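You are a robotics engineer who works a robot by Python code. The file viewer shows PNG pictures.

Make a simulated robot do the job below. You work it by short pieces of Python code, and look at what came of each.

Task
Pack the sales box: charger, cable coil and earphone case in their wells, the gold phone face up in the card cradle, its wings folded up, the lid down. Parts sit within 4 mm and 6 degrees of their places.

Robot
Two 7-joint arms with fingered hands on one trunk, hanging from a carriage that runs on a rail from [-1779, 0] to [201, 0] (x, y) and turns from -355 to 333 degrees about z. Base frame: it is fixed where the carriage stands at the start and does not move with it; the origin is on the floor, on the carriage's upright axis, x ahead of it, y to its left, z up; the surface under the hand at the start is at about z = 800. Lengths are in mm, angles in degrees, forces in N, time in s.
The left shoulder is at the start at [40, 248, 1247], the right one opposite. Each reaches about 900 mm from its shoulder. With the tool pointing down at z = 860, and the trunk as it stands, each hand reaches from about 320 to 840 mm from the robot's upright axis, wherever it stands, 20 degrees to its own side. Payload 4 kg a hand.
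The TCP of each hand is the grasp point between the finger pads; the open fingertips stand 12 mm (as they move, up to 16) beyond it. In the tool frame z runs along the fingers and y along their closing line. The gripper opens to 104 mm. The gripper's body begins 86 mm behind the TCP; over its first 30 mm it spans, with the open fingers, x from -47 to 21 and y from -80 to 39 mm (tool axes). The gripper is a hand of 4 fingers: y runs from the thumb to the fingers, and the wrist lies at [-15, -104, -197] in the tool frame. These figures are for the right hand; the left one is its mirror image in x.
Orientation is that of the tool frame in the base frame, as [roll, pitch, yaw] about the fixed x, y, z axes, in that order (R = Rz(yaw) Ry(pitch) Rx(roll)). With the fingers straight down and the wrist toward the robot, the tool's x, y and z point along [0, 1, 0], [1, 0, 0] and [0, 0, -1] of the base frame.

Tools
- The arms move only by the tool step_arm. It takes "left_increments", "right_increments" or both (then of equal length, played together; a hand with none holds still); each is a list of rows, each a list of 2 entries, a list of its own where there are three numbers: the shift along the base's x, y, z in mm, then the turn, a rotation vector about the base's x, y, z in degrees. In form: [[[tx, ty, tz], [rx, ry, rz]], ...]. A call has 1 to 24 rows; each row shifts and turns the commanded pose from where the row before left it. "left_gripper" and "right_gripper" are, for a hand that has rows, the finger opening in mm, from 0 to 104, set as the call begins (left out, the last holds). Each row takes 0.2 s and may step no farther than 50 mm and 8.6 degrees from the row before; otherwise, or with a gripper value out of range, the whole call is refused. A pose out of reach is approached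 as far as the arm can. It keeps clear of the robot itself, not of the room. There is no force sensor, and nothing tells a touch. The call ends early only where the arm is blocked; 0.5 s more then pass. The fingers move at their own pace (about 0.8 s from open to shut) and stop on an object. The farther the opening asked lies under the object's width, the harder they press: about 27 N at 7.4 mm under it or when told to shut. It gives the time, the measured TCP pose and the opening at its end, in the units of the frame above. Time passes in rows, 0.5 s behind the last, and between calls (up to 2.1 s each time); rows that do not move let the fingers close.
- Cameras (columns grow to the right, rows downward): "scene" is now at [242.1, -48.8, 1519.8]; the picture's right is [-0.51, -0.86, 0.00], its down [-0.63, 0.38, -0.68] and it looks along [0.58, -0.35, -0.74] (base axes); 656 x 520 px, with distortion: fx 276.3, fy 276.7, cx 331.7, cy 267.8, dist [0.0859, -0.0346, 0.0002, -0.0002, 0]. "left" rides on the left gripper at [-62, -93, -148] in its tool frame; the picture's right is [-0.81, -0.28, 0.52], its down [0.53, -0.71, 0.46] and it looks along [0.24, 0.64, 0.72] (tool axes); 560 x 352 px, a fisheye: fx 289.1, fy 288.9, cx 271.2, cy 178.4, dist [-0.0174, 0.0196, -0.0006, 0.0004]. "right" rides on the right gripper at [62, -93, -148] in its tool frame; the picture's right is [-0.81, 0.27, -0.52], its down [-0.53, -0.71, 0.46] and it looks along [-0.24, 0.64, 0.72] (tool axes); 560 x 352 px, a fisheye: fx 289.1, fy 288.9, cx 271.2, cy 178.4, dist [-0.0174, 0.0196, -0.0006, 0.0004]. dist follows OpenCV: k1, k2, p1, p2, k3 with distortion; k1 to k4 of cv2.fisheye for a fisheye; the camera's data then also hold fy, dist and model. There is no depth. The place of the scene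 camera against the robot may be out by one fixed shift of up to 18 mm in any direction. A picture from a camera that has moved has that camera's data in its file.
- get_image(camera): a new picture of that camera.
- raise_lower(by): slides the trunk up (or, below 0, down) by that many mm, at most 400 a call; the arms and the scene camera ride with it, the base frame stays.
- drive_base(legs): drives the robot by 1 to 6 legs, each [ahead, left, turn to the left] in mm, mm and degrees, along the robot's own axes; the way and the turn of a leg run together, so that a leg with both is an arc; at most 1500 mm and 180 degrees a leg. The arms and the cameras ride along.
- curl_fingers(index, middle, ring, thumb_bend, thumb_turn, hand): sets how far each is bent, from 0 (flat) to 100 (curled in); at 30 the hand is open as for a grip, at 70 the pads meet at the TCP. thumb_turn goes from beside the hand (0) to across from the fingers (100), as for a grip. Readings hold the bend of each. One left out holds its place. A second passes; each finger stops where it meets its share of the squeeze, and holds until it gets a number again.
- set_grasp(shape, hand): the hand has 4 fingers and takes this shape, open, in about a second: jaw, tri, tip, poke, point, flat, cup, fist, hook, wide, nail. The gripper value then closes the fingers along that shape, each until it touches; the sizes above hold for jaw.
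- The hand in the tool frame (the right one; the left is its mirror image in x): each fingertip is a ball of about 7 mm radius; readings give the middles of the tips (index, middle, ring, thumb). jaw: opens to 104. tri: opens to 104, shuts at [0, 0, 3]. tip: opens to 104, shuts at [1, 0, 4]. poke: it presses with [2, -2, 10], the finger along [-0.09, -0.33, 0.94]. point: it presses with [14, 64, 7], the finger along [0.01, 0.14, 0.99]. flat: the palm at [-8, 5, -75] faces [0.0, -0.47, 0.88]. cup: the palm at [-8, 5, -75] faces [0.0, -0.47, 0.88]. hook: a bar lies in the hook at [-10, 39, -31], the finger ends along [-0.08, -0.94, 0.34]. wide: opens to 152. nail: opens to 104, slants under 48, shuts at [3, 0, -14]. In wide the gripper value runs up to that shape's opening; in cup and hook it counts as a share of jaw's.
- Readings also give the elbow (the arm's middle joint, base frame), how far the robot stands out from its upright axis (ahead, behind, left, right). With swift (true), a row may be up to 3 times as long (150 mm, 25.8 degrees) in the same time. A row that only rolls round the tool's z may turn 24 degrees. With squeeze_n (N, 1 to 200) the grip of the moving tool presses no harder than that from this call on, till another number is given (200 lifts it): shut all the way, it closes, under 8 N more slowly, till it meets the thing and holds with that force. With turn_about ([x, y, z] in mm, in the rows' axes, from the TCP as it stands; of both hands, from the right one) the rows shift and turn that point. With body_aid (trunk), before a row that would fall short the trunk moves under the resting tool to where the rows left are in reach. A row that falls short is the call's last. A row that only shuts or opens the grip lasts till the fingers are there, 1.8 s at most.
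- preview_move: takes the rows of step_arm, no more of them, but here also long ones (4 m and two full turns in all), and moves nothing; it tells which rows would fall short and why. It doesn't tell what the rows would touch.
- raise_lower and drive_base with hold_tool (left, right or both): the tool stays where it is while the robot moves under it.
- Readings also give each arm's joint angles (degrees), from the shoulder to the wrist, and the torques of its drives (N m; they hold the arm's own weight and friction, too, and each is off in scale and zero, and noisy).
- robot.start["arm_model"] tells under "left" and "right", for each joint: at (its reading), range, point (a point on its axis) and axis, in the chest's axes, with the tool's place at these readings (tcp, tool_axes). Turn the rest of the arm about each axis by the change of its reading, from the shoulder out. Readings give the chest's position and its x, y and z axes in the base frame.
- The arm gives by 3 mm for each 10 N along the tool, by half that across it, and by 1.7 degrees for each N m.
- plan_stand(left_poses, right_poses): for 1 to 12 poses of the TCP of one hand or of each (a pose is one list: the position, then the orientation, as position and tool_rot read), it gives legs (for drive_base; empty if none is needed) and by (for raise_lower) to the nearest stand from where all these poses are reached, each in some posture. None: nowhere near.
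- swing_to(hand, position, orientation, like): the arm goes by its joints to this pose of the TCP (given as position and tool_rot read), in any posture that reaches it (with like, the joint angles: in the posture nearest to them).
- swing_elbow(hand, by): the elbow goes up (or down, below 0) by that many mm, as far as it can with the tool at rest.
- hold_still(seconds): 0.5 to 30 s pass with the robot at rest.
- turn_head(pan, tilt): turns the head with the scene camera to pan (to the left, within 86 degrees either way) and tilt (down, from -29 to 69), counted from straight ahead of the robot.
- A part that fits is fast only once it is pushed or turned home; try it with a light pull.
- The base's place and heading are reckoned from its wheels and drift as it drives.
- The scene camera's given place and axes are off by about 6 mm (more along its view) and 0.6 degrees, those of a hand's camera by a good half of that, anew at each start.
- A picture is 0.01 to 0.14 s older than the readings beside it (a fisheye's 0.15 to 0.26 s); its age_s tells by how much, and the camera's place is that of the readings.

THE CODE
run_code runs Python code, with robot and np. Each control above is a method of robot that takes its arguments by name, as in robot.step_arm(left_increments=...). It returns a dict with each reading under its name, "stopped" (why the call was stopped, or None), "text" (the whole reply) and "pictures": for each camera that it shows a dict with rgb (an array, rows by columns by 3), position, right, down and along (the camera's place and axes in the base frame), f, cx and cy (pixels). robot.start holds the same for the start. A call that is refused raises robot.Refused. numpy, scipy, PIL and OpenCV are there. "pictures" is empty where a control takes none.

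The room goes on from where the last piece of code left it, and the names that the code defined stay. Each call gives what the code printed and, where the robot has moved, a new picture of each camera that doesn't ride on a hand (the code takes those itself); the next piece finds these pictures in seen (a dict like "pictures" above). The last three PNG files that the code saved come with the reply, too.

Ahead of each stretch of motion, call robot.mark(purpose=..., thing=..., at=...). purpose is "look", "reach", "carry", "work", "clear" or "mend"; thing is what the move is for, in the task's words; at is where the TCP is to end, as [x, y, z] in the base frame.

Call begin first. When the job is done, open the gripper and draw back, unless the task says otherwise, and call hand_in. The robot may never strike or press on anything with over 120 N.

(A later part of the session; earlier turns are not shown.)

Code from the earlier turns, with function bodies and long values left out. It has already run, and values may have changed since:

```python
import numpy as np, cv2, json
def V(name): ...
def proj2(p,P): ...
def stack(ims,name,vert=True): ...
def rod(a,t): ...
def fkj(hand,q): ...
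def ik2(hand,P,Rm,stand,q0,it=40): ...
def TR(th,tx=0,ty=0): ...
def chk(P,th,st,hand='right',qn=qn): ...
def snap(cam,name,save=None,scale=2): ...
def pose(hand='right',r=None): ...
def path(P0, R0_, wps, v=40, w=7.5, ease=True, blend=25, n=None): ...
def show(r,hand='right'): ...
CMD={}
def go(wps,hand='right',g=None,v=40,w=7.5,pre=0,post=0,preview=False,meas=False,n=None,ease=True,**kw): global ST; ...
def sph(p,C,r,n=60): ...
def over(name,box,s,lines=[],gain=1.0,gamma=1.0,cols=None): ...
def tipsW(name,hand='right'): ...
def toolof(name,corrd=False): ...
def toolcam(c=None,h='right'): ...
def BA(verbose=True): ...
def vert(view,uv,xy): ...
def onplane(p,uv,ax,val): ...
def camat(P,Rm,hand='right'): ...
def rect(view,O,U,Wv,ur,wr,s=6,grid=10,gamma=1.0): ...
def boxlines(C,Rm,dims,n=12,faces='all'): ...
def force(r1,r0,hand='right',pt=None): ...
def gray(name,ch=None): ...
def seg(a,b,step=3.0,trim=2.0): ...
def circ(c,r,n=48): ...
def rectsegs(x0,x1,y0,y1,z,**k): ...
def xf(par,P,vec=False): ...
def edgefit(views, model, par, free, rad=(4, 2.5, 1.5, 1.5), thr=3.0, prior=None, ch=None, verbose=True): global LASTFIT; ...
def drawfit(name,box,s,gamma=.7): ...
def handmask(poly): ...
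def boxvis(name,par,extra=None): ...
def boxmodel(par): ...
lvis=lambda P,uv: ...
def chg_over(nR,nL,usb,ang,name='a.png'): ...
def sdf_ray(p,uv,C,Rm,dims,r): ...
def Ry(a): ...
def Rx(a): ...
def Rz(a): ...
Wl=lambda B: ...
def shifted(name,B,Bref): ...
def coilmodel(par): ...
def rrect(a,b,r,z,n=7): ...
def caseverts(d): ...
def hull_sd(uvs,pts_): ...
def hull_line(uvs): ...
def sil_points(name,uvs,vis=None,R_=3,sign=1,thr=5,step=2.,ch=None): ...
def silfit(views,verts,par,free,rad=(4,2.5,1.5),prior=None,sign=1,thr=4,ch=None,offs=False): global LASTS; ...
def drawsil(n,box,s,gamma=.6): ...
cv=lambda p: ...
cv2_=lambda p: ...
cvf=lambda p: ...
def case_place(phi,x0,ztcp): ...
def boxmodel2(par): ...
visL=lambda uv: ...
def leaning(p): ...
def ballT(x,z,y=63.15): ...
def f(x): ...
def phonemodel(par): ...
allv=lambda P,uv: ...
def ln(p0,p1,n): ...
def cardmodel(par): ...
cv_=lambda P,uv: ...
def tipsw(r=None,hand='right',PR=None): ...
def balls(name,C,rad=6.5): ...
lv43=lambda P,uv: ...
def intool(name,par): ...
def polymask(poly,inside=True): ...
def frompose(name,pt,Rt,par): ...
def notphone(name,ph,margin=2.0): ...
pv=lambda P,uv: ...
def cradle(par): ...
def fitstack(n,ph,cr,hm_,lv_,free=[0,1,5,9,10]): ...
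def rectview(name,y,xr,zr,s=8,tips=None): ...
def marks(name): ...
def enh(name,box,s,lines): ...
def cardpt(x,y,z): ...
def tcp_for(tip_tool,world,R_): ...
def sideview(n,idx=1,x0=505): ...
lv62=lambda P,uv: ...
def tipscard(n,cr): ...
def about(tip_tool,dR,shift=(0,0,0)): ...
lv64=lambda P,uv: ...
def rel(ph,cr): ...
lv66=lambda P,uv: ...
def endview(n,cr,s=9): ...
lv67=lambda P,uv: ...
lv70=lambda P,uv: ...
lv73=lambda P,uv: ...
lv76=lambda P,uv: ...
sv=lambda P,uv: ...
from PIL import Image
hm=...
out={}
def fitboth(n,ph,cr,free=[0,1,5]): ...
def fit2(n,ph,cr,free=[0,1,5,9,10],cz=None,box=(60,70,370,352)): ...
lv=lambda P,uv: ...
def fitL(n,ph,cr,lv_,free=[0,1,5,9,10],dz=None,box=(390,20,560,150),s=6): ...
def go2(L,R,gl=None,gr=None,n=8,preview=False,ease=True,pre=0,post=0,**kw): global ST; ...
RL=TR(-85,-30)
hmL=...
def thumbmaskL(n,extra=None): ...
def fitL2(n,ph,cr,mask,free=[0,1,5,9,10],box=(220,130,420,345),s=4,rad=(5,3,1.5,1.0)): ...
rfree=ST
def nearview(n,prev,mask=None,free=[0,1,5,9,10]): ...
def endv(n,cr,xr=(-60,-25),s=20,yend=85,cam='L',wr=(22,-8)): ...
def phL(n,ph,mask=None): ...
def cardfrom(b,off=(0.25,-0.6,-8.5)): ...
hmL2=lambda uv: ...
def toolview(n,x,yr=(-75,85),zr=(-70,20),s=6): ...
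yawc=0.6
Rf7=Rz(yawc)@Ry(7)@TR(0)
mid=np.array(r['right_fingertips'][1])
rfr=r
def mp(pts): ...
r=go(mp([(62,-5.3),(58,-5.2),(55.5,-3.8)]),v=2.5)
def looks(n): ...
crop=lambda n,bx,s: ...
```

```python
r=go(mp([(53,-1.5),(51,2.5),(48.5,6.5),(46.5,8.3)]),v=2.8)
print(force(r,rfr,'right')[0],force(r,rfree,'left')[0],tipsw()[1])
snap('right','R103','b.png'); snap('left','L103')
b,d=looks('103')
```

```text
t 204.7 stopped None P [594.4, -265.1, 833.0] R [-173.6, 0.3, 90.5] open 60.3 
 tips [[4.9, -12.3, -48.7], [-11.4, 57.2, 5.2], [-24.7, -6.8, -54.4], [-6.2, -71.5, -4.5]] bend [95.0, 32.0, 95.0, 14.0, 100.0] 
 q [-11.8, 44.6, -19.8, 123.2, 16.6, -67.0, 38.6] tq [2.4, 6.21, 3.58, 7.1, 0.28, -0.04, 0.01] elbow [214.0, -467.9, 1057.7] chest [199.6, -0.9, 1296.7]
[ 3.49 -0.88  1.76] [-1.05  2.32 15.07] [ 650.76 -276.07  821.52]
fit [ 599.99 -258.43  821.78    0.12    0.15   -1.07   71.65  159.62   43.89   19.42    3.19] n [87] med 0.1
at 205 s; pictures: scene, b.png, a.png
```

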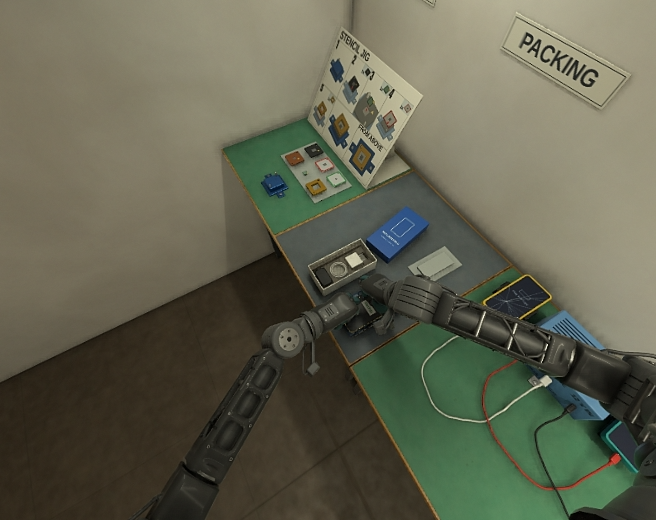

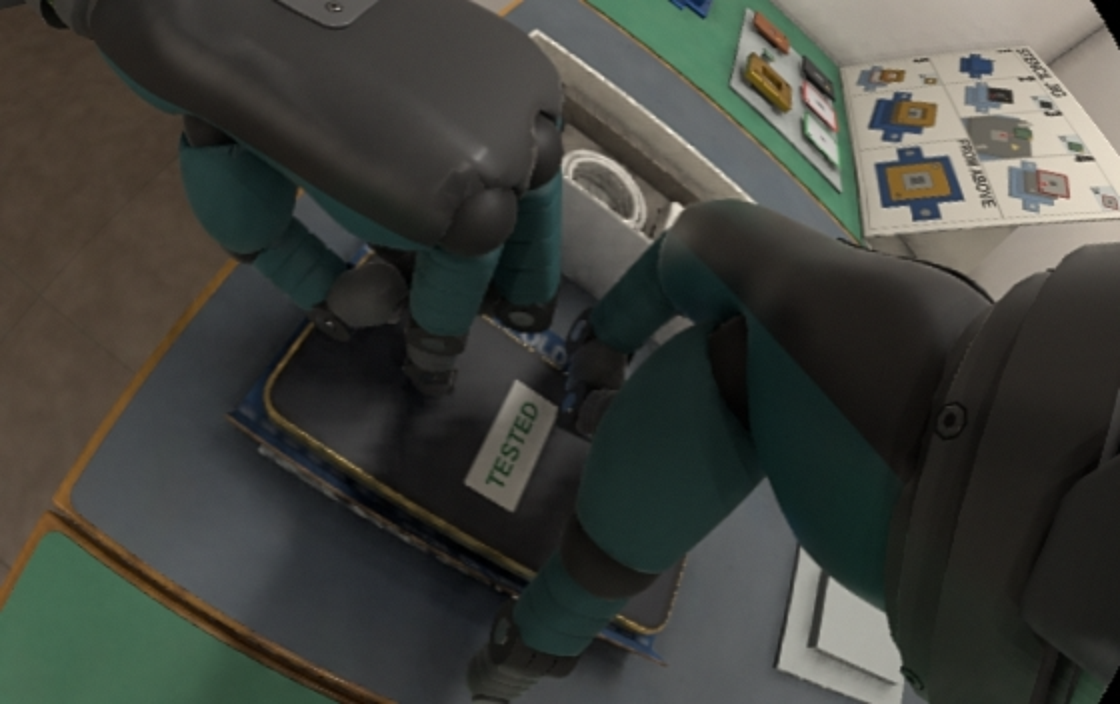

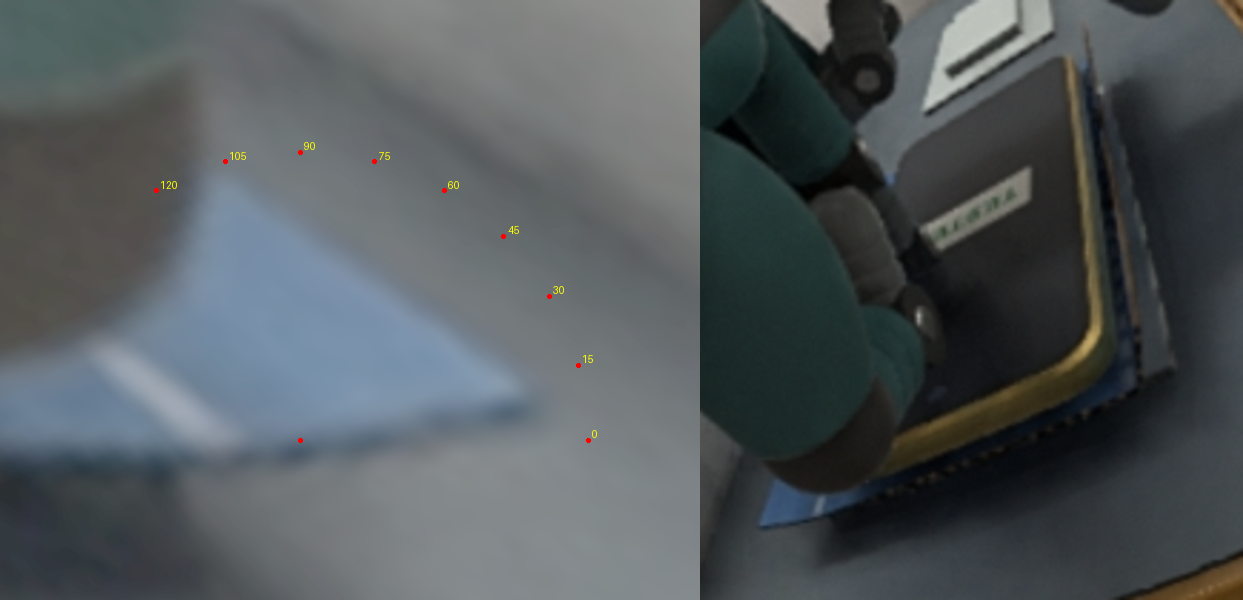

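```python
Cc0=np.array([599.6,-258.4,813.5]); yawc=-1.0; Rf14=Rz(yawc)@Ry(14)@TR(0)
def mp(pts,y=-11): return [(tcp_for(mid,cardpt(x,y,w),Rf14),Rf14) for x,w in pts]
robot.mark(purpose="mend",thing="far wing of the card cradle, getting the finger under it again",at=mp([(51,-4.5)])[0][0].round().tolist())
w1=mp([(60,8),(62.5,3),(62,-5.3)])
go(w1,v=6,w=4,preview=True)
PL,_=CMD['left']
r=go2([(PL+[0,-0.3,-3],RL)],w1,n=7)
rfr=r
r=go(mp([(56,-5.6),(51,-5.0)]),v=2.8)
print(force(r,rfr,'right')[0],force(r,rfree,'left')[0],tipsw()[1])
snap('right','R104','b.png'); snap('left','L104')
b,d=looks('104')
```

```text
7 every row is in reach
right fingertips at the last pose, as now bent (base frame): [[609.0, -254.0, 876.0], [663.0, -270.0, 808.0], [615.0, -284.0, 881.0], [541.0, -264.0, 846.0]]
t 206.6 stopped None P [605.2, -217.1, 826.4] R [149.2, -0.2, 4.8] open 0.0 
 tips [[-2.0, 3.6, 4.8], [8.8, -4.7, -47.0], [25.1, -7.6, -54.9], [-5.8, -3.4, -40.7]] bend [68.0, 93.0, 95.0, 100.0, 100.0] 
 q [27.0, 6.2, -63.2, 74.3, 85.2, -31.3, -65.9] tq [6.98, 0.05, -0.39, -0.3, -1.54, -0.55, -0.42] elbow [398.5, 256.4, 1013.0] chest [198.9, -0.6, 1296.7]
t 206.6 stopped None P [608.1, -258.9, 826.3] R [-166.2, 0.3, 89.2] open 60.3 
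 tips [[4.9, -12.3, -48.7], [-10.8, 54.5, 4.4], [-24.7, -6.8, -54.4], [-6.2, -71.5, -4.5]] bend [95.0, 33.0, 95.0, 13.0, 100.0] 
 q [-3.3, 41.2, -22.8, 117.1, 22.2, -75.1, 35.9] tq [6.25, 6.12, 5.56, 6.91, -0.31, 0.53, 0.03] elbow [249.7, -451.5, 1039.3] chest [198.9, -0.6, 1296.7]
t 208.3 stopped None P [600.5, -258.9, 826.7] R [-166.4, 0.2, 89.2] open 60.3 
 tips [[4.9, -12.3, -48.7], [-10.8, 52.2, 4.1], [-24.7, -6.8, -54.4], [-6.2, -71.5, -4.5]] bend [95.0, 35.0, 95.0, 13.0, 100.0] 
 q [-5.1, 42.0, -22.2, 118.5, 21.9, -74.6, 36.5] tq [4.61, 6.3, 4.31, 6.9, 0.28, -0.19, -0.04] elbow [240.3, -458.0, 1047.1] chest [199.4, -0.6, 1296.7]
[ 4.44 -0.05 -0.65] [-2.71  3.15 19.37] [ 650.12 -270.45  810.48]
fit [ 598.59 -258.91  822.31    0.11    0.25   -1.06   71.65  159.62   43.89   19.42    3.19] n [87] med 0.1
at 208 s; pictures: scene, b.png, a.png
```

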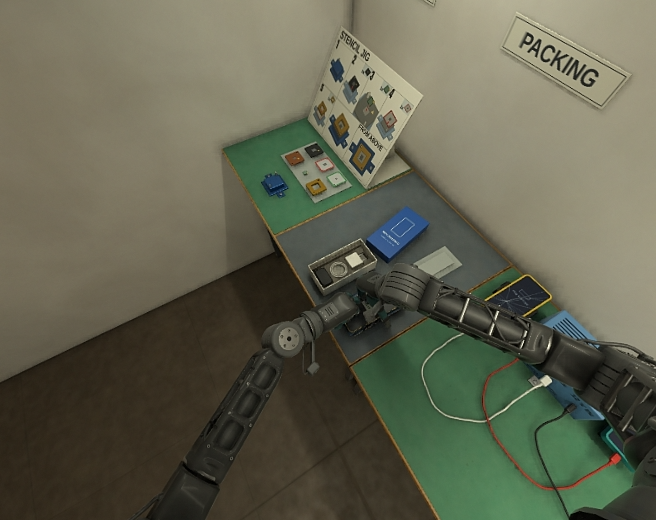

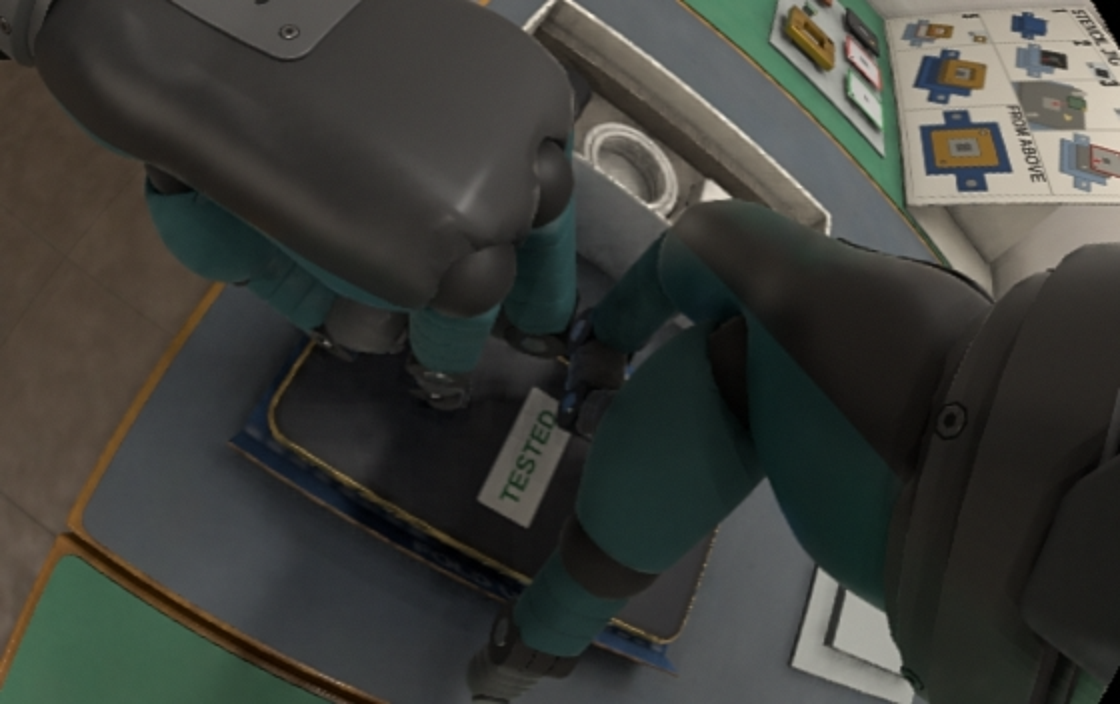

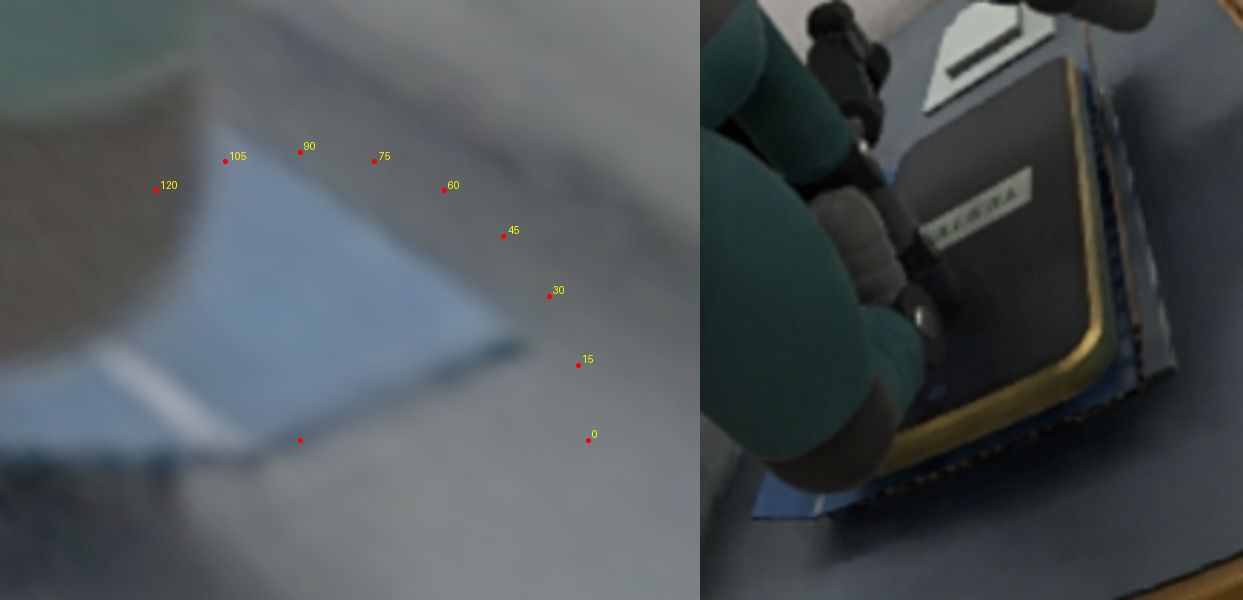

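```python
robot.mark(purpose="work",thing="far wing of the card cradle, folding it up",at=mp([(43,10)])[0][0].round().tolist())
r=go(mp([(49.8,-1),(48.2,3.3)]),v=2.8)
print(force(r,rfr,'right')[0],force(r,rfree,'left')[0],tipsw()[1])
snap('right','R105'); snap('left','L105')
b,d=looks('105')
```

```text
t 209.8 stopped None P [596.1, -259.4, 833.8] R [-166.4, 0.2, 89.2] open 60.3 
 tips [[4.9, -12.3, -48.7], [-10.7, 50.9, 4.0], [-24.7, -6.8, -54.4], [-6.2, -71.5, -4.5]] bend [95.0, 36.0, 95.0, 13.0, 100.0] 
 q [-5.4, 42.4, -21.7, 120.1, 22.3, -75.7, 36.8] tq [4.25, 6.78, 4.61, 7.34, 0.15, 0.0, 0.02] elbow [240.5, -457.7, 1049.3] chest [199.4, -0.7, 1296.7]
[ 3.78 -0.14 -0.98] [-2.47  2.84 18.98] [ 644.48 -270.83  817.98]
fit [ 598.54 -259.06  822.22    0.1     0.2    -1.06   71.65  159.62   43.89   19.42    3.19] n [88] med 0.09
at 210 s; pictures: scene, a.png
```

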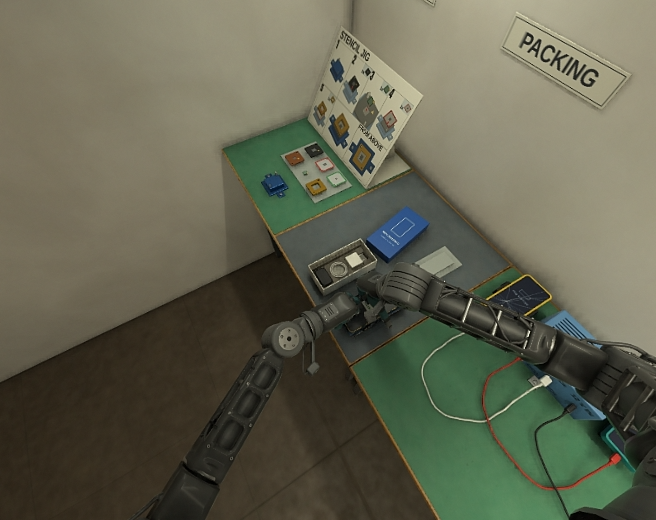

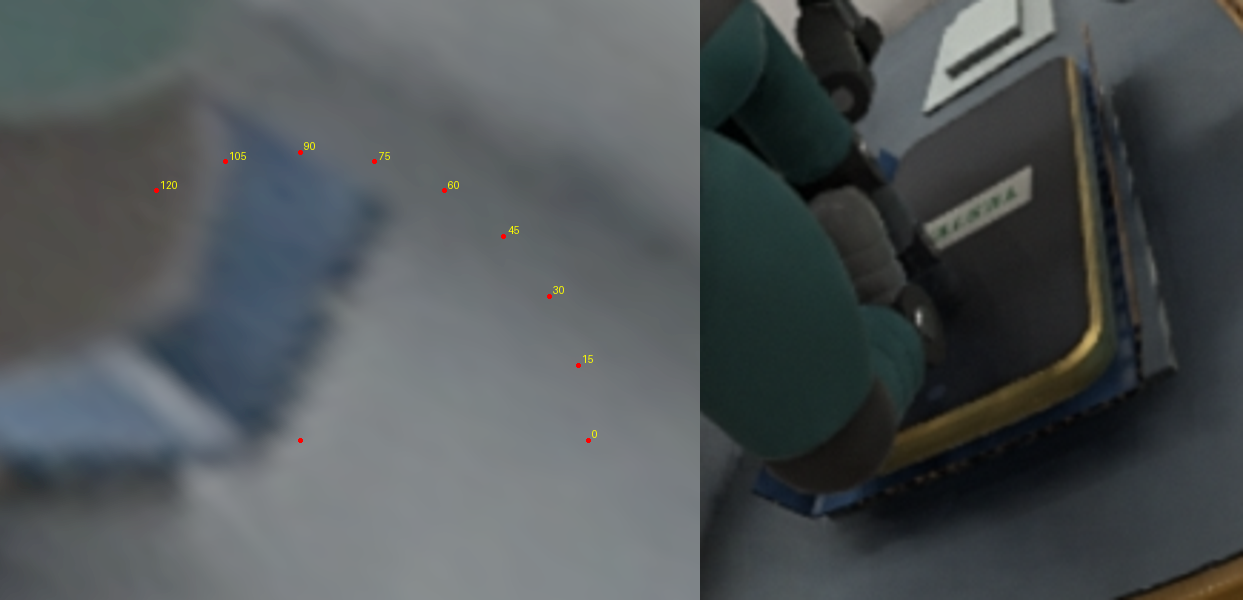

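```python
r=go(mp([(45.6,6.3),(42.0,8.2)]),v=2.8)
print(force(r,rfr,'right')[0],force(r,rfree,'left')[0],tipsw()[1])
snap('right','R106','b.png'); snap('left','L106')
b,d=looks('106')
```

```text
t 211.3 stopped None P [589.7, -260.3, 838.4] R [-166.3, 0.3, 89.2] open 60.3 
 tips [[4.9, -12.3, -48.7], [-10.1, 55.9, 2.7], [-24.7, -6.8, -54.4], [-6.2, -71.5, -4.5]] bend [95.0, 33.0, 95.0, 13.0, 100.0] 
 q [-6.6, 43.2, -21.1, 121.8, 22.4, -76.2, 37.4] tq [4.48, 6.67, 4.86, 7.34, 0.1, 0.1, 0.0] elbow [239.1, -464.4, 1050.4] chest [199.2, -0.7, 1296.7]
[ 3.24 -0.15 -0.94] [-2.15  4.11 19.66] [ 643.22 -271.23  822.59]
fit [ 598.17 -258.03  822.68    0.24    0.13   -0.96   71.65  159.62   43.89   19.42    3.19] n [88] med 0.1
at 211 s; pictures: scene, b.png, a.png
```

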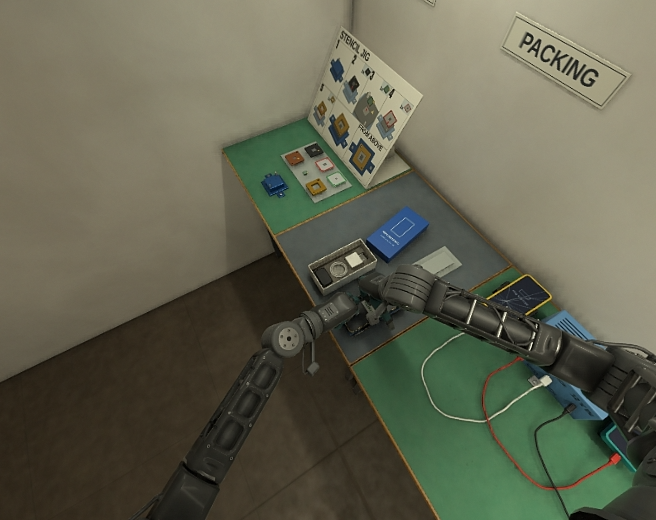

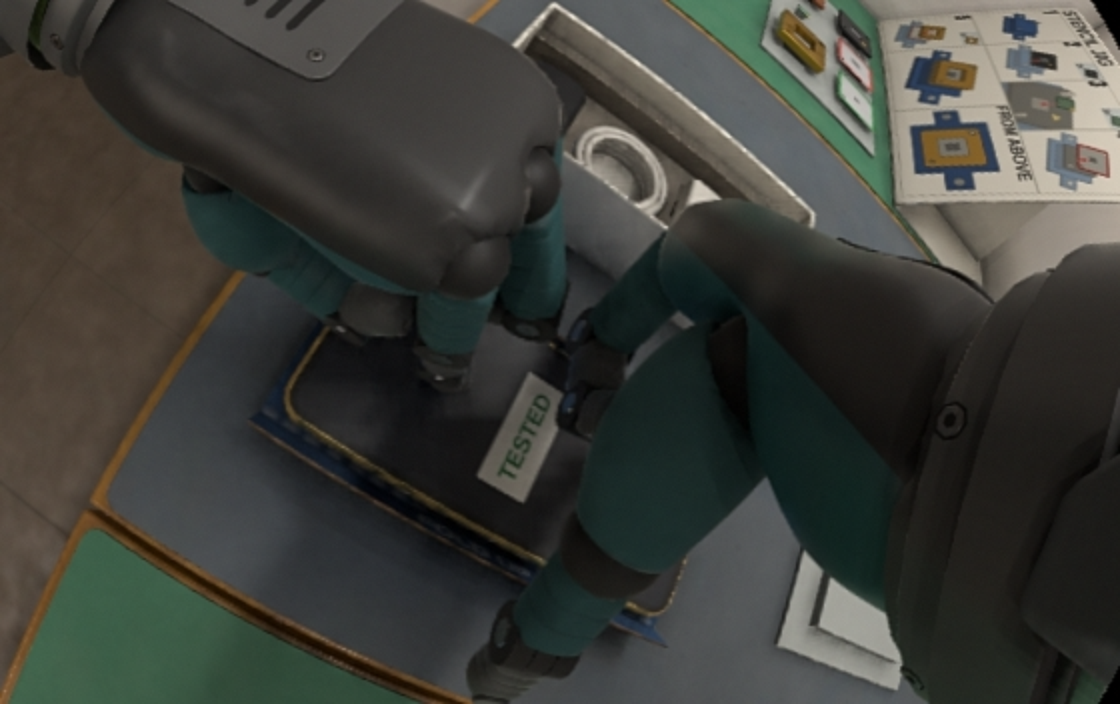

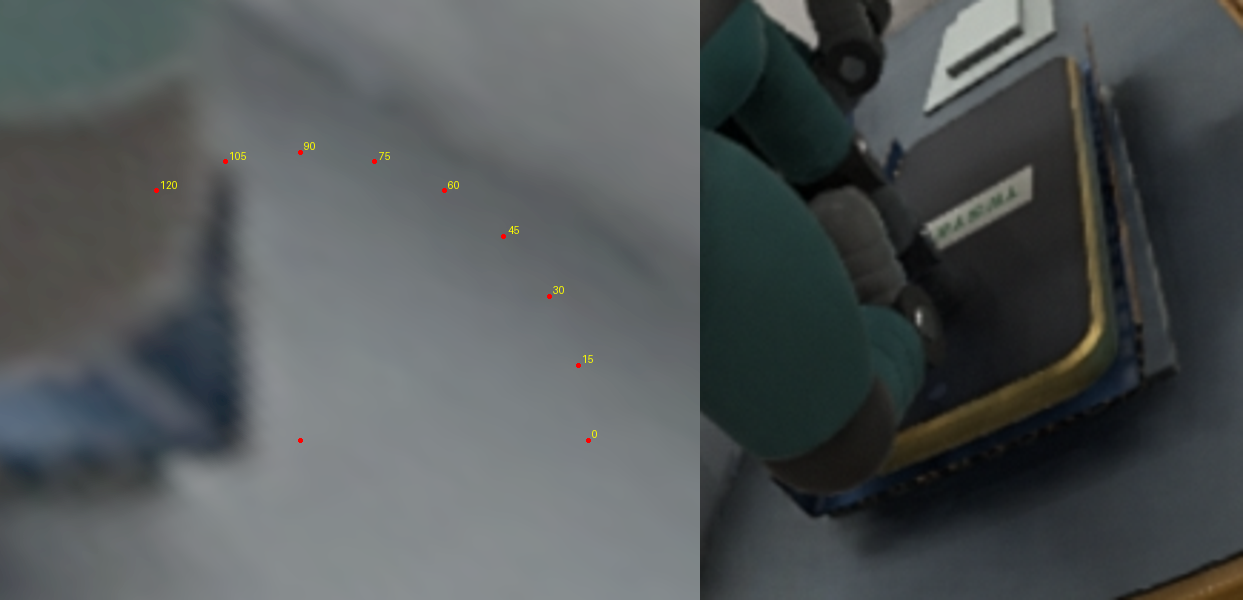

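```python
r=go(mp([(39.6,9.0)]),v=2.8)
snap('left','L107')
Cc0=np.array([598.6,-258.4,813.5]); Rp=Rz(yawc)@Ry(-1.5)@TR(0)
robot.mark(purpose="reach",thing="card cradle with the phone, by its folded wings",at=cardpt(0,0,5).round().tolist())
r=go(mp([(47,12),(50,28)])+[(cardpt(0,0,40),Rz(yawc)@Ry(3)@TR(0))],v=14,w=5)
r=go([(cardpt(0,0,30),Rp)],g=102,pre=4,v=10,w=4)
snap('right','R108','b.png'); snap('left','L108')
b,d=looks('108')
```

```text
t 212.0 stopped None P [589.3, -259.7, 841.7] R [-166.6, 0.2, 89.2] open 60.3 
 tips [[4.9, -12.3, -48.7], [-11.5, 55.9, 5.9], [-24.7, -6.8, -54.4], [-6.2, -71.5, -4.5]] bend [95.0, 32.0, 95.0, 13.0, 100.0] 
 q [-7.0, 43.5, -20.8, 122.4, 22.3, -76.0, 37.5] tq [2.49, 7.02, 3.76, 6.35, 0.38, -0.37, 0.04] elbow [235.6, -463.8, 1049.7] chest [199.5, -0.7, 1296.7]
t 213.7 stopped None P [599.4, -259.2, 853.7] R [-177.0, 0.2, 89.1] open 60.3 
 tips [[4.9, -12.3, -48.7], [-10.8, 55.2, 3.6], [-24.7, -6.8, -54.4], [-6.2, -71.5, -4.5]] bend [95.0, 33.0, 95.0, 12.0, 100.0] 
 q [-13.0, 45.1, -19.0, 126.6, 13.5, -67.0, 41.8] tq [4.36, 7.18, 5.36, 7.23, -0.28, 0.52, 0.02] elbow [212.2, -475.3, 1062.5] chest [199.9, -0.1, 1298.0]
t 216.3 stopped None P [597.1, -259.1, 843.6] R [178.6, 0.0, 89.2] open 102.2 
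 tips [[8.6, 52.9, 4.7], [-9.2, 58.1, 4.1], [-24.7, -6.8, -54.4], [0.1, -57.9, 1.7]] bend [33.0, 31.0, 95.0, 30.0, 97.0] 
 q [-16.8, 44.4, -18.8, 126.2, 7.3, -60.9, 43.9] tq [3.76, 6.27, 5.05, 7.42, -0.44, 0.67, 0.06] elbow [194.7, -469.9, 1058.7] chest [199.8, -0.1, 1298.0]
fit [ 598.55 -258.49  822.36    0.16    0.25   -0.99   71.65  159.62   43.89   19.42    3.19] n [87] med 0.09
at 216 s; pictures: scene, b.png, a.png
```

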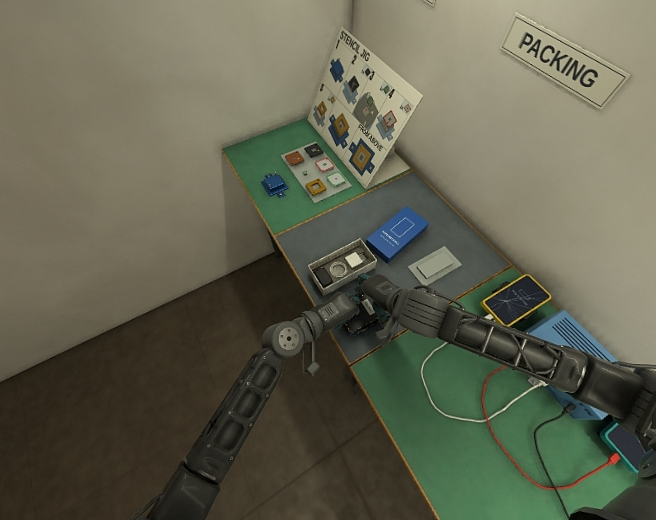

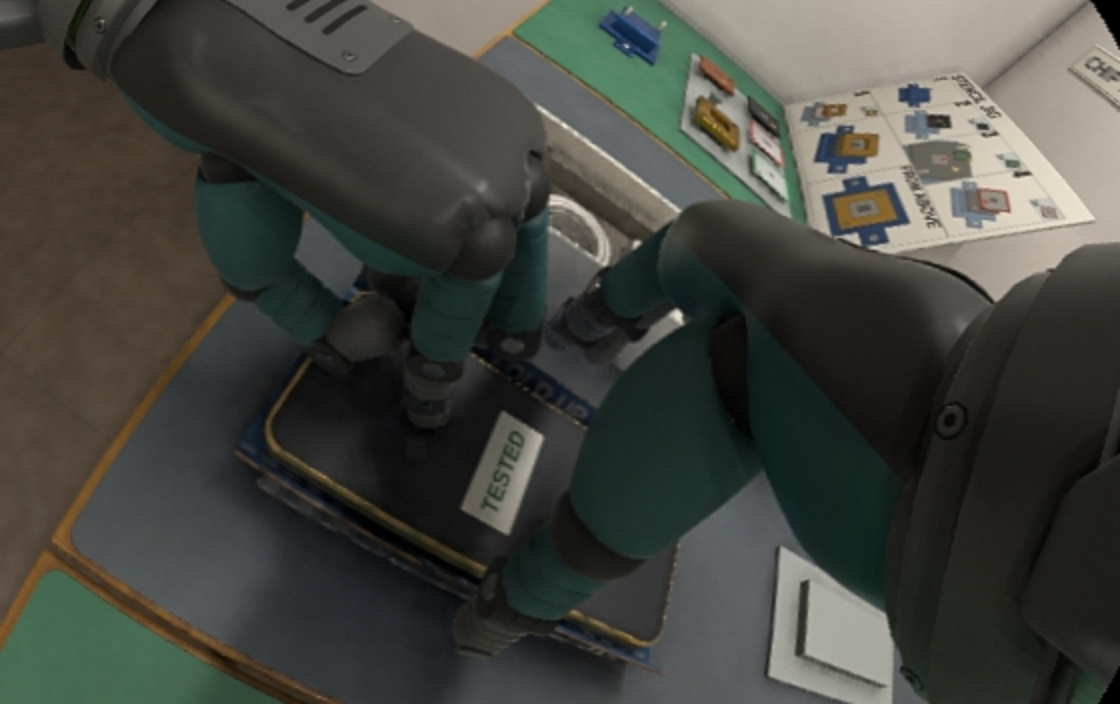

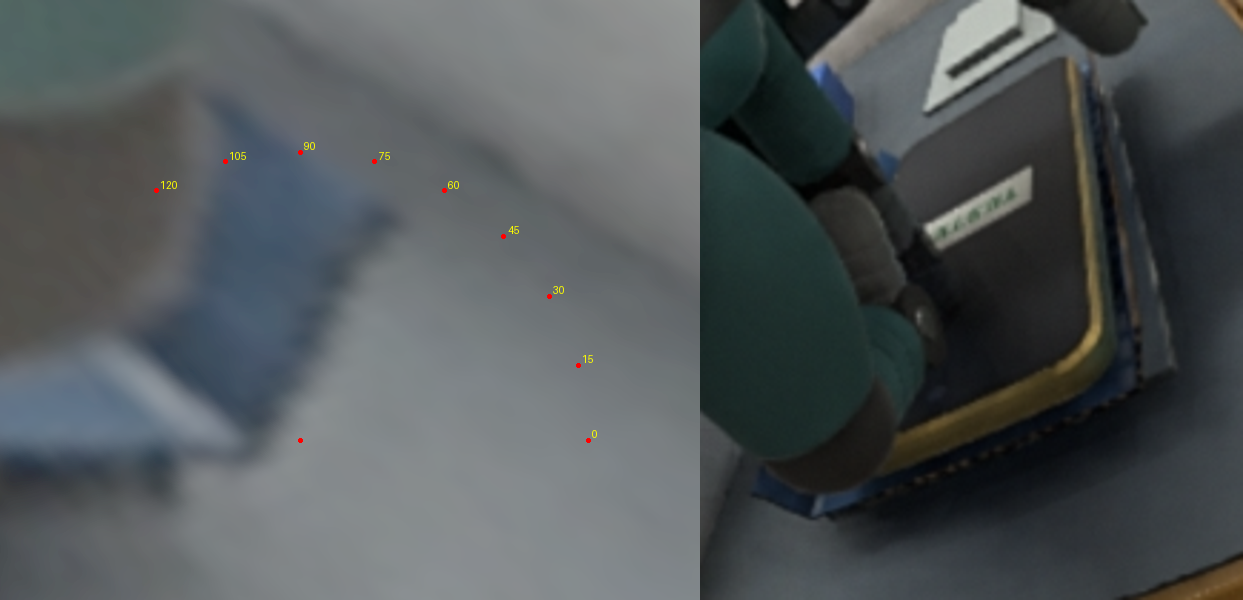

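```python
ph=out['L96'][0].copy(); ph[:3]=[598.5,-258.4,822.3]; ph[5]=-1
hmR=handmask([(0,0),(280,0),(280,180),(235,185),(228,218),(198,218),(195,190),(150,190),(120,150),(0,150)])
a=edgefit({'R108':lambda P,uv:hmR(uv)&hm(uv)},phonemodel,ph,[0,1,2,3,4,5],rad=(5,3,1.5,1.0),ch=(1,0,0)); Pt,Rt_=toolof('R108'); print(Pt, 'cmd',CMD['right'][0], 'phone rel cmd',a[:3]-Pt+CMD['right'][0])
r=go([(cardpt(1.2,0,16),Rp),(cardpt(0.6,0,5.0),Rp)],v=6)
rfr=r
snap('right','R109','b.png'); snap('left','L109')
a=edgefit({'R109':lambda P,uv:hmR(uv)&hm(uv)},phonemodel,a,[0,1,2,3,4,5],rad=(5,3,1.5,1.0),ch=(1,0,0)); drawfit('R109',(60,90,370,352),3).save('c.png'); print(tipscard('109',cardfrom(a,(0,-0.4,-8.7))))
b,d=out['L96']; b=b.copy(); b[:3]=[598.5,-258.4,822.3]; b[5]=-1; d=d.copy(); d[9]=70
def nearv(n,b0):
    b=edgefit({'L'+n:lambda P,uv:hmL(uv)&(uv[:,0]<335)&thumbmaskL(n)(uv)},phonemodel,b0,[0,1,2,3,4,5],rad=(4,2,1.0),ch=(1,0,0)); d=cardfrom(b)
    stack([endv(n,d,(-75,-25),12,yend=0,wr=(35,-15)),endv(n,d,(-60,-25),20),endv(n,d,(25,60),20)],'a.png',False); return b,d
b,d=nearv('109',b)
```

```text
fit [ 598.33 -259.74  821.67    0.07   -0.18   -1.29   71.65  159.62   43.89   19.42    3.19] n [88] med 0.1
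[ 596.74 -259.33  843.97] cmd [ 598.6 -258.4  843.5] phone rel cmd [ 600.19 -258.81  821.2 ]
t 218.0 stopped None P [598.4, -258.7, 819.9] R [178.6, 0.0, 89.2] open 102.1 
 tips [[8.5, 56.4, 4.3], [-9.2, 58.1, 4.1], [-24.7, -6.8, -54.4], [0.1, -57.9, 1.7]] bend [31.0, 31.0, 95.0, 30.0, 97.0] 
 q [-16.8, 42.8, -20.1, 122.5, 5.3, -57.7, 43.7] tq [3.39, 5.76, 4.32, 6.93, -0.27, 0.43, 0.01] elbow [192.9, -459.2, 1049.6] chest [200.0, -0.1, 1298.0]
fit [ 599.03 -259.7   821.99   -0.15    0.02   -1.32   71.65  159.62   43.89   19.42    3.19] n [75] med 0.1
[[ 57.23   9.17   2.38]
 [ 59.06  -8.52   2.61]
 [ -7.18 -24.56  59.44]
 [-57.04  -0.08   2.09]]
fit [ 598.69 -258.98  822.33    0.12    0.21   -0.97   71.65  159.62   43.89   19.42    3.19] n [79] med 0.09
at 218 s; pictures: scene, b.png, c.png, a.png
```

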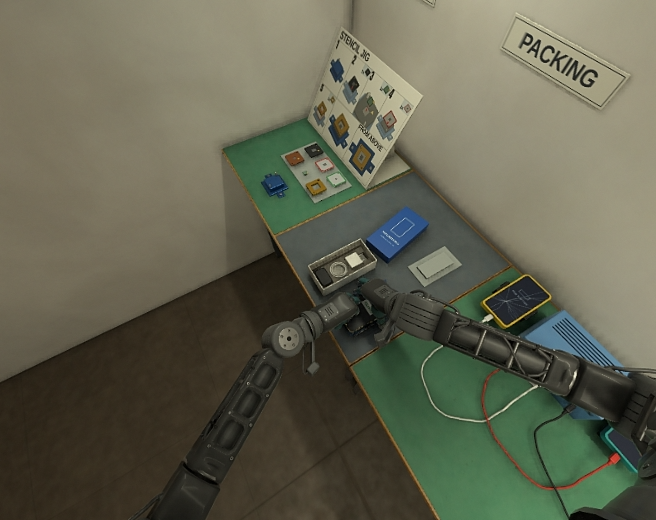

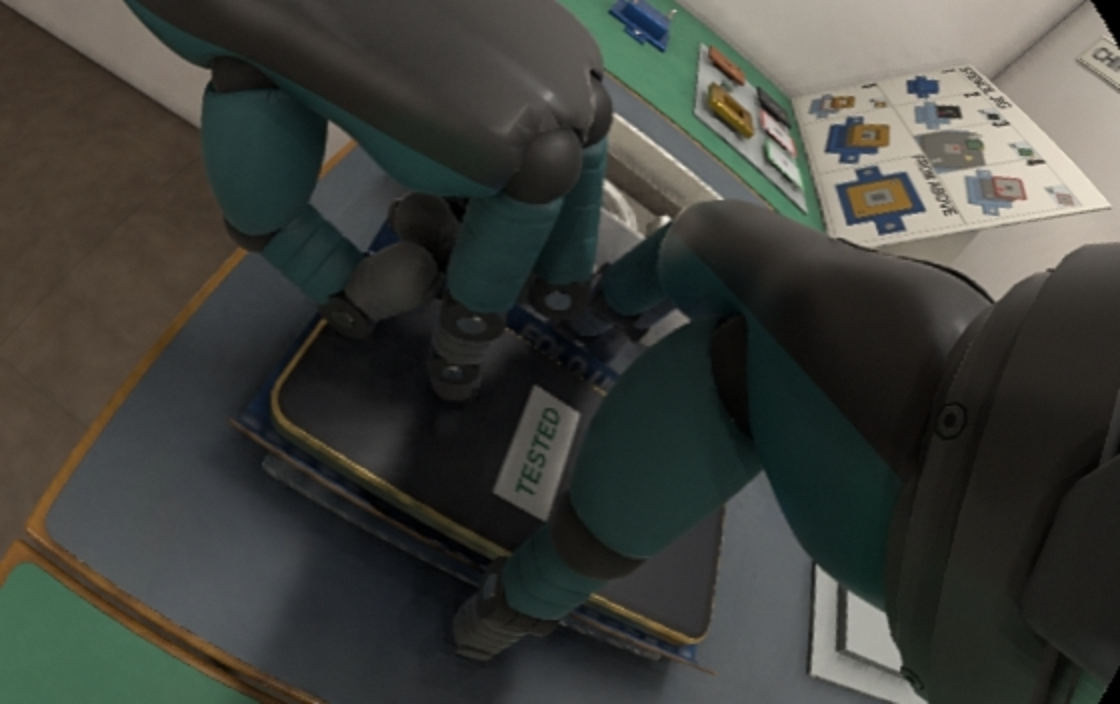

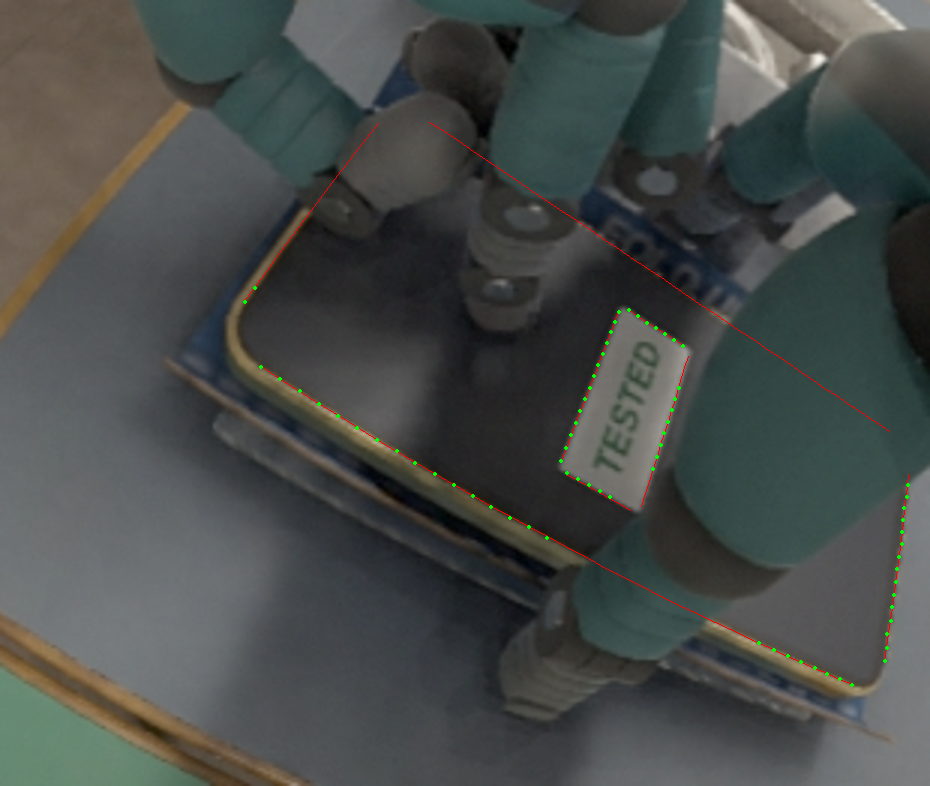

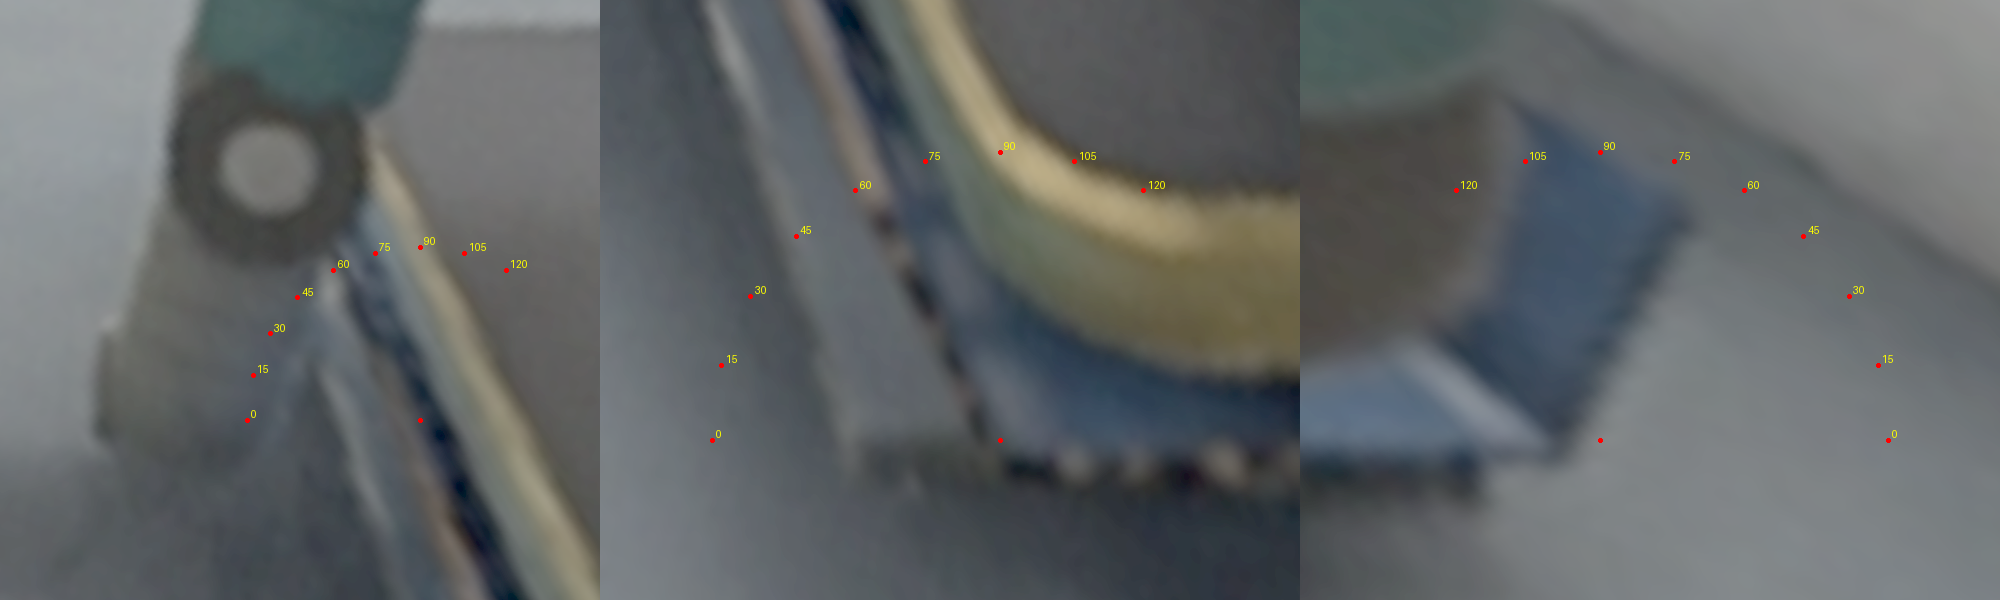

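```python
r=go([(cardpt(0.3,0,3.5),Rp)],v=4)
r=go(None,g=0,post=1,squeeze_n=10)
print(force(r,rfr,'right')[0])
snap('right','R110','b.png'); snap('left','L110')
a=edgefit({'R110':lambda P,uv:hmR(uv)&hm(uv)},phonemodel,a,[0,1,2,3,4,5],rad=(3,1.5,1.0),ch=(1,0,0)); drawfit('R110',(60,90,370,352),3).save('c.png'); print(tipscard('110',cardfrom(a,(0,-0.4,-8.7))))
b,d=nearv('110',b)
```

```text
t 218.7 stopped None P [598.0, -259.8, 817.2] R [178.7, 0.0, 89.3] open 100.9 
 tips [[9.5, 57.7, 3.4], [-9.2, 58.1, 4.1], [-24.7, -6.8, -54.4], [0.1, -57.9, 1.7]] bend [30.0, 31.0, 95.0, 31.0, 97.0] 
 q [-16.9, 42.7, -20.1, 122.4, 5.2, -57.5, 43.8] tq [3.63, 6.66, 5.03, 7.56, -0.37, 0.64, 0.06] elbow [192.0, -461.0, 1055.7] chest [199.8, -0.2, 1298.0]
t 219.6 stopped None P [598.4, -259.9, 817.4] R [178.6, 0.0, 89.3] open 90.6 
 tips [[9.1, 53.8, 3.9], [-9.1, 48.4, 4.6], [-24.7, -6.8, -54.4], [-0.2, -54.8, 2.5]] bend [34.0, 39.0, 95.0, 34.0, 98.0] 
 q [-16.9, 42.8, -20.1, 122.4, 5.2, -57.5, 43.8] tq [3.69, 6.03, 4.55, 7.13, -0.19, 0.47, -0.01] elbow [192.0, -461.0, 1055.7] chest [200.0, -0.1, 1298.0]
[ 0.23 -0.01 -0.68]
fit [ 599.15 -260.38  822.8    -0.23   -0.03   -1.35   71.65  159.62   43.89   19.42    3.19] n [71] med 0.11
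[[ 53.52   9.87   0.92]
 [ 48.29  -8.37   0.08]
 [ -8.06 -24.51  57.84]
 [-55.01  -0.29  -0.06]]
fit [ 598.8  -259.04  822.34    0.11    0.08   -0.97   71.65  159.62   43.89   19.42    3.19] n [79] med 0.1
at 220 s; pictures: scene, b.png, c.png, a.png
```

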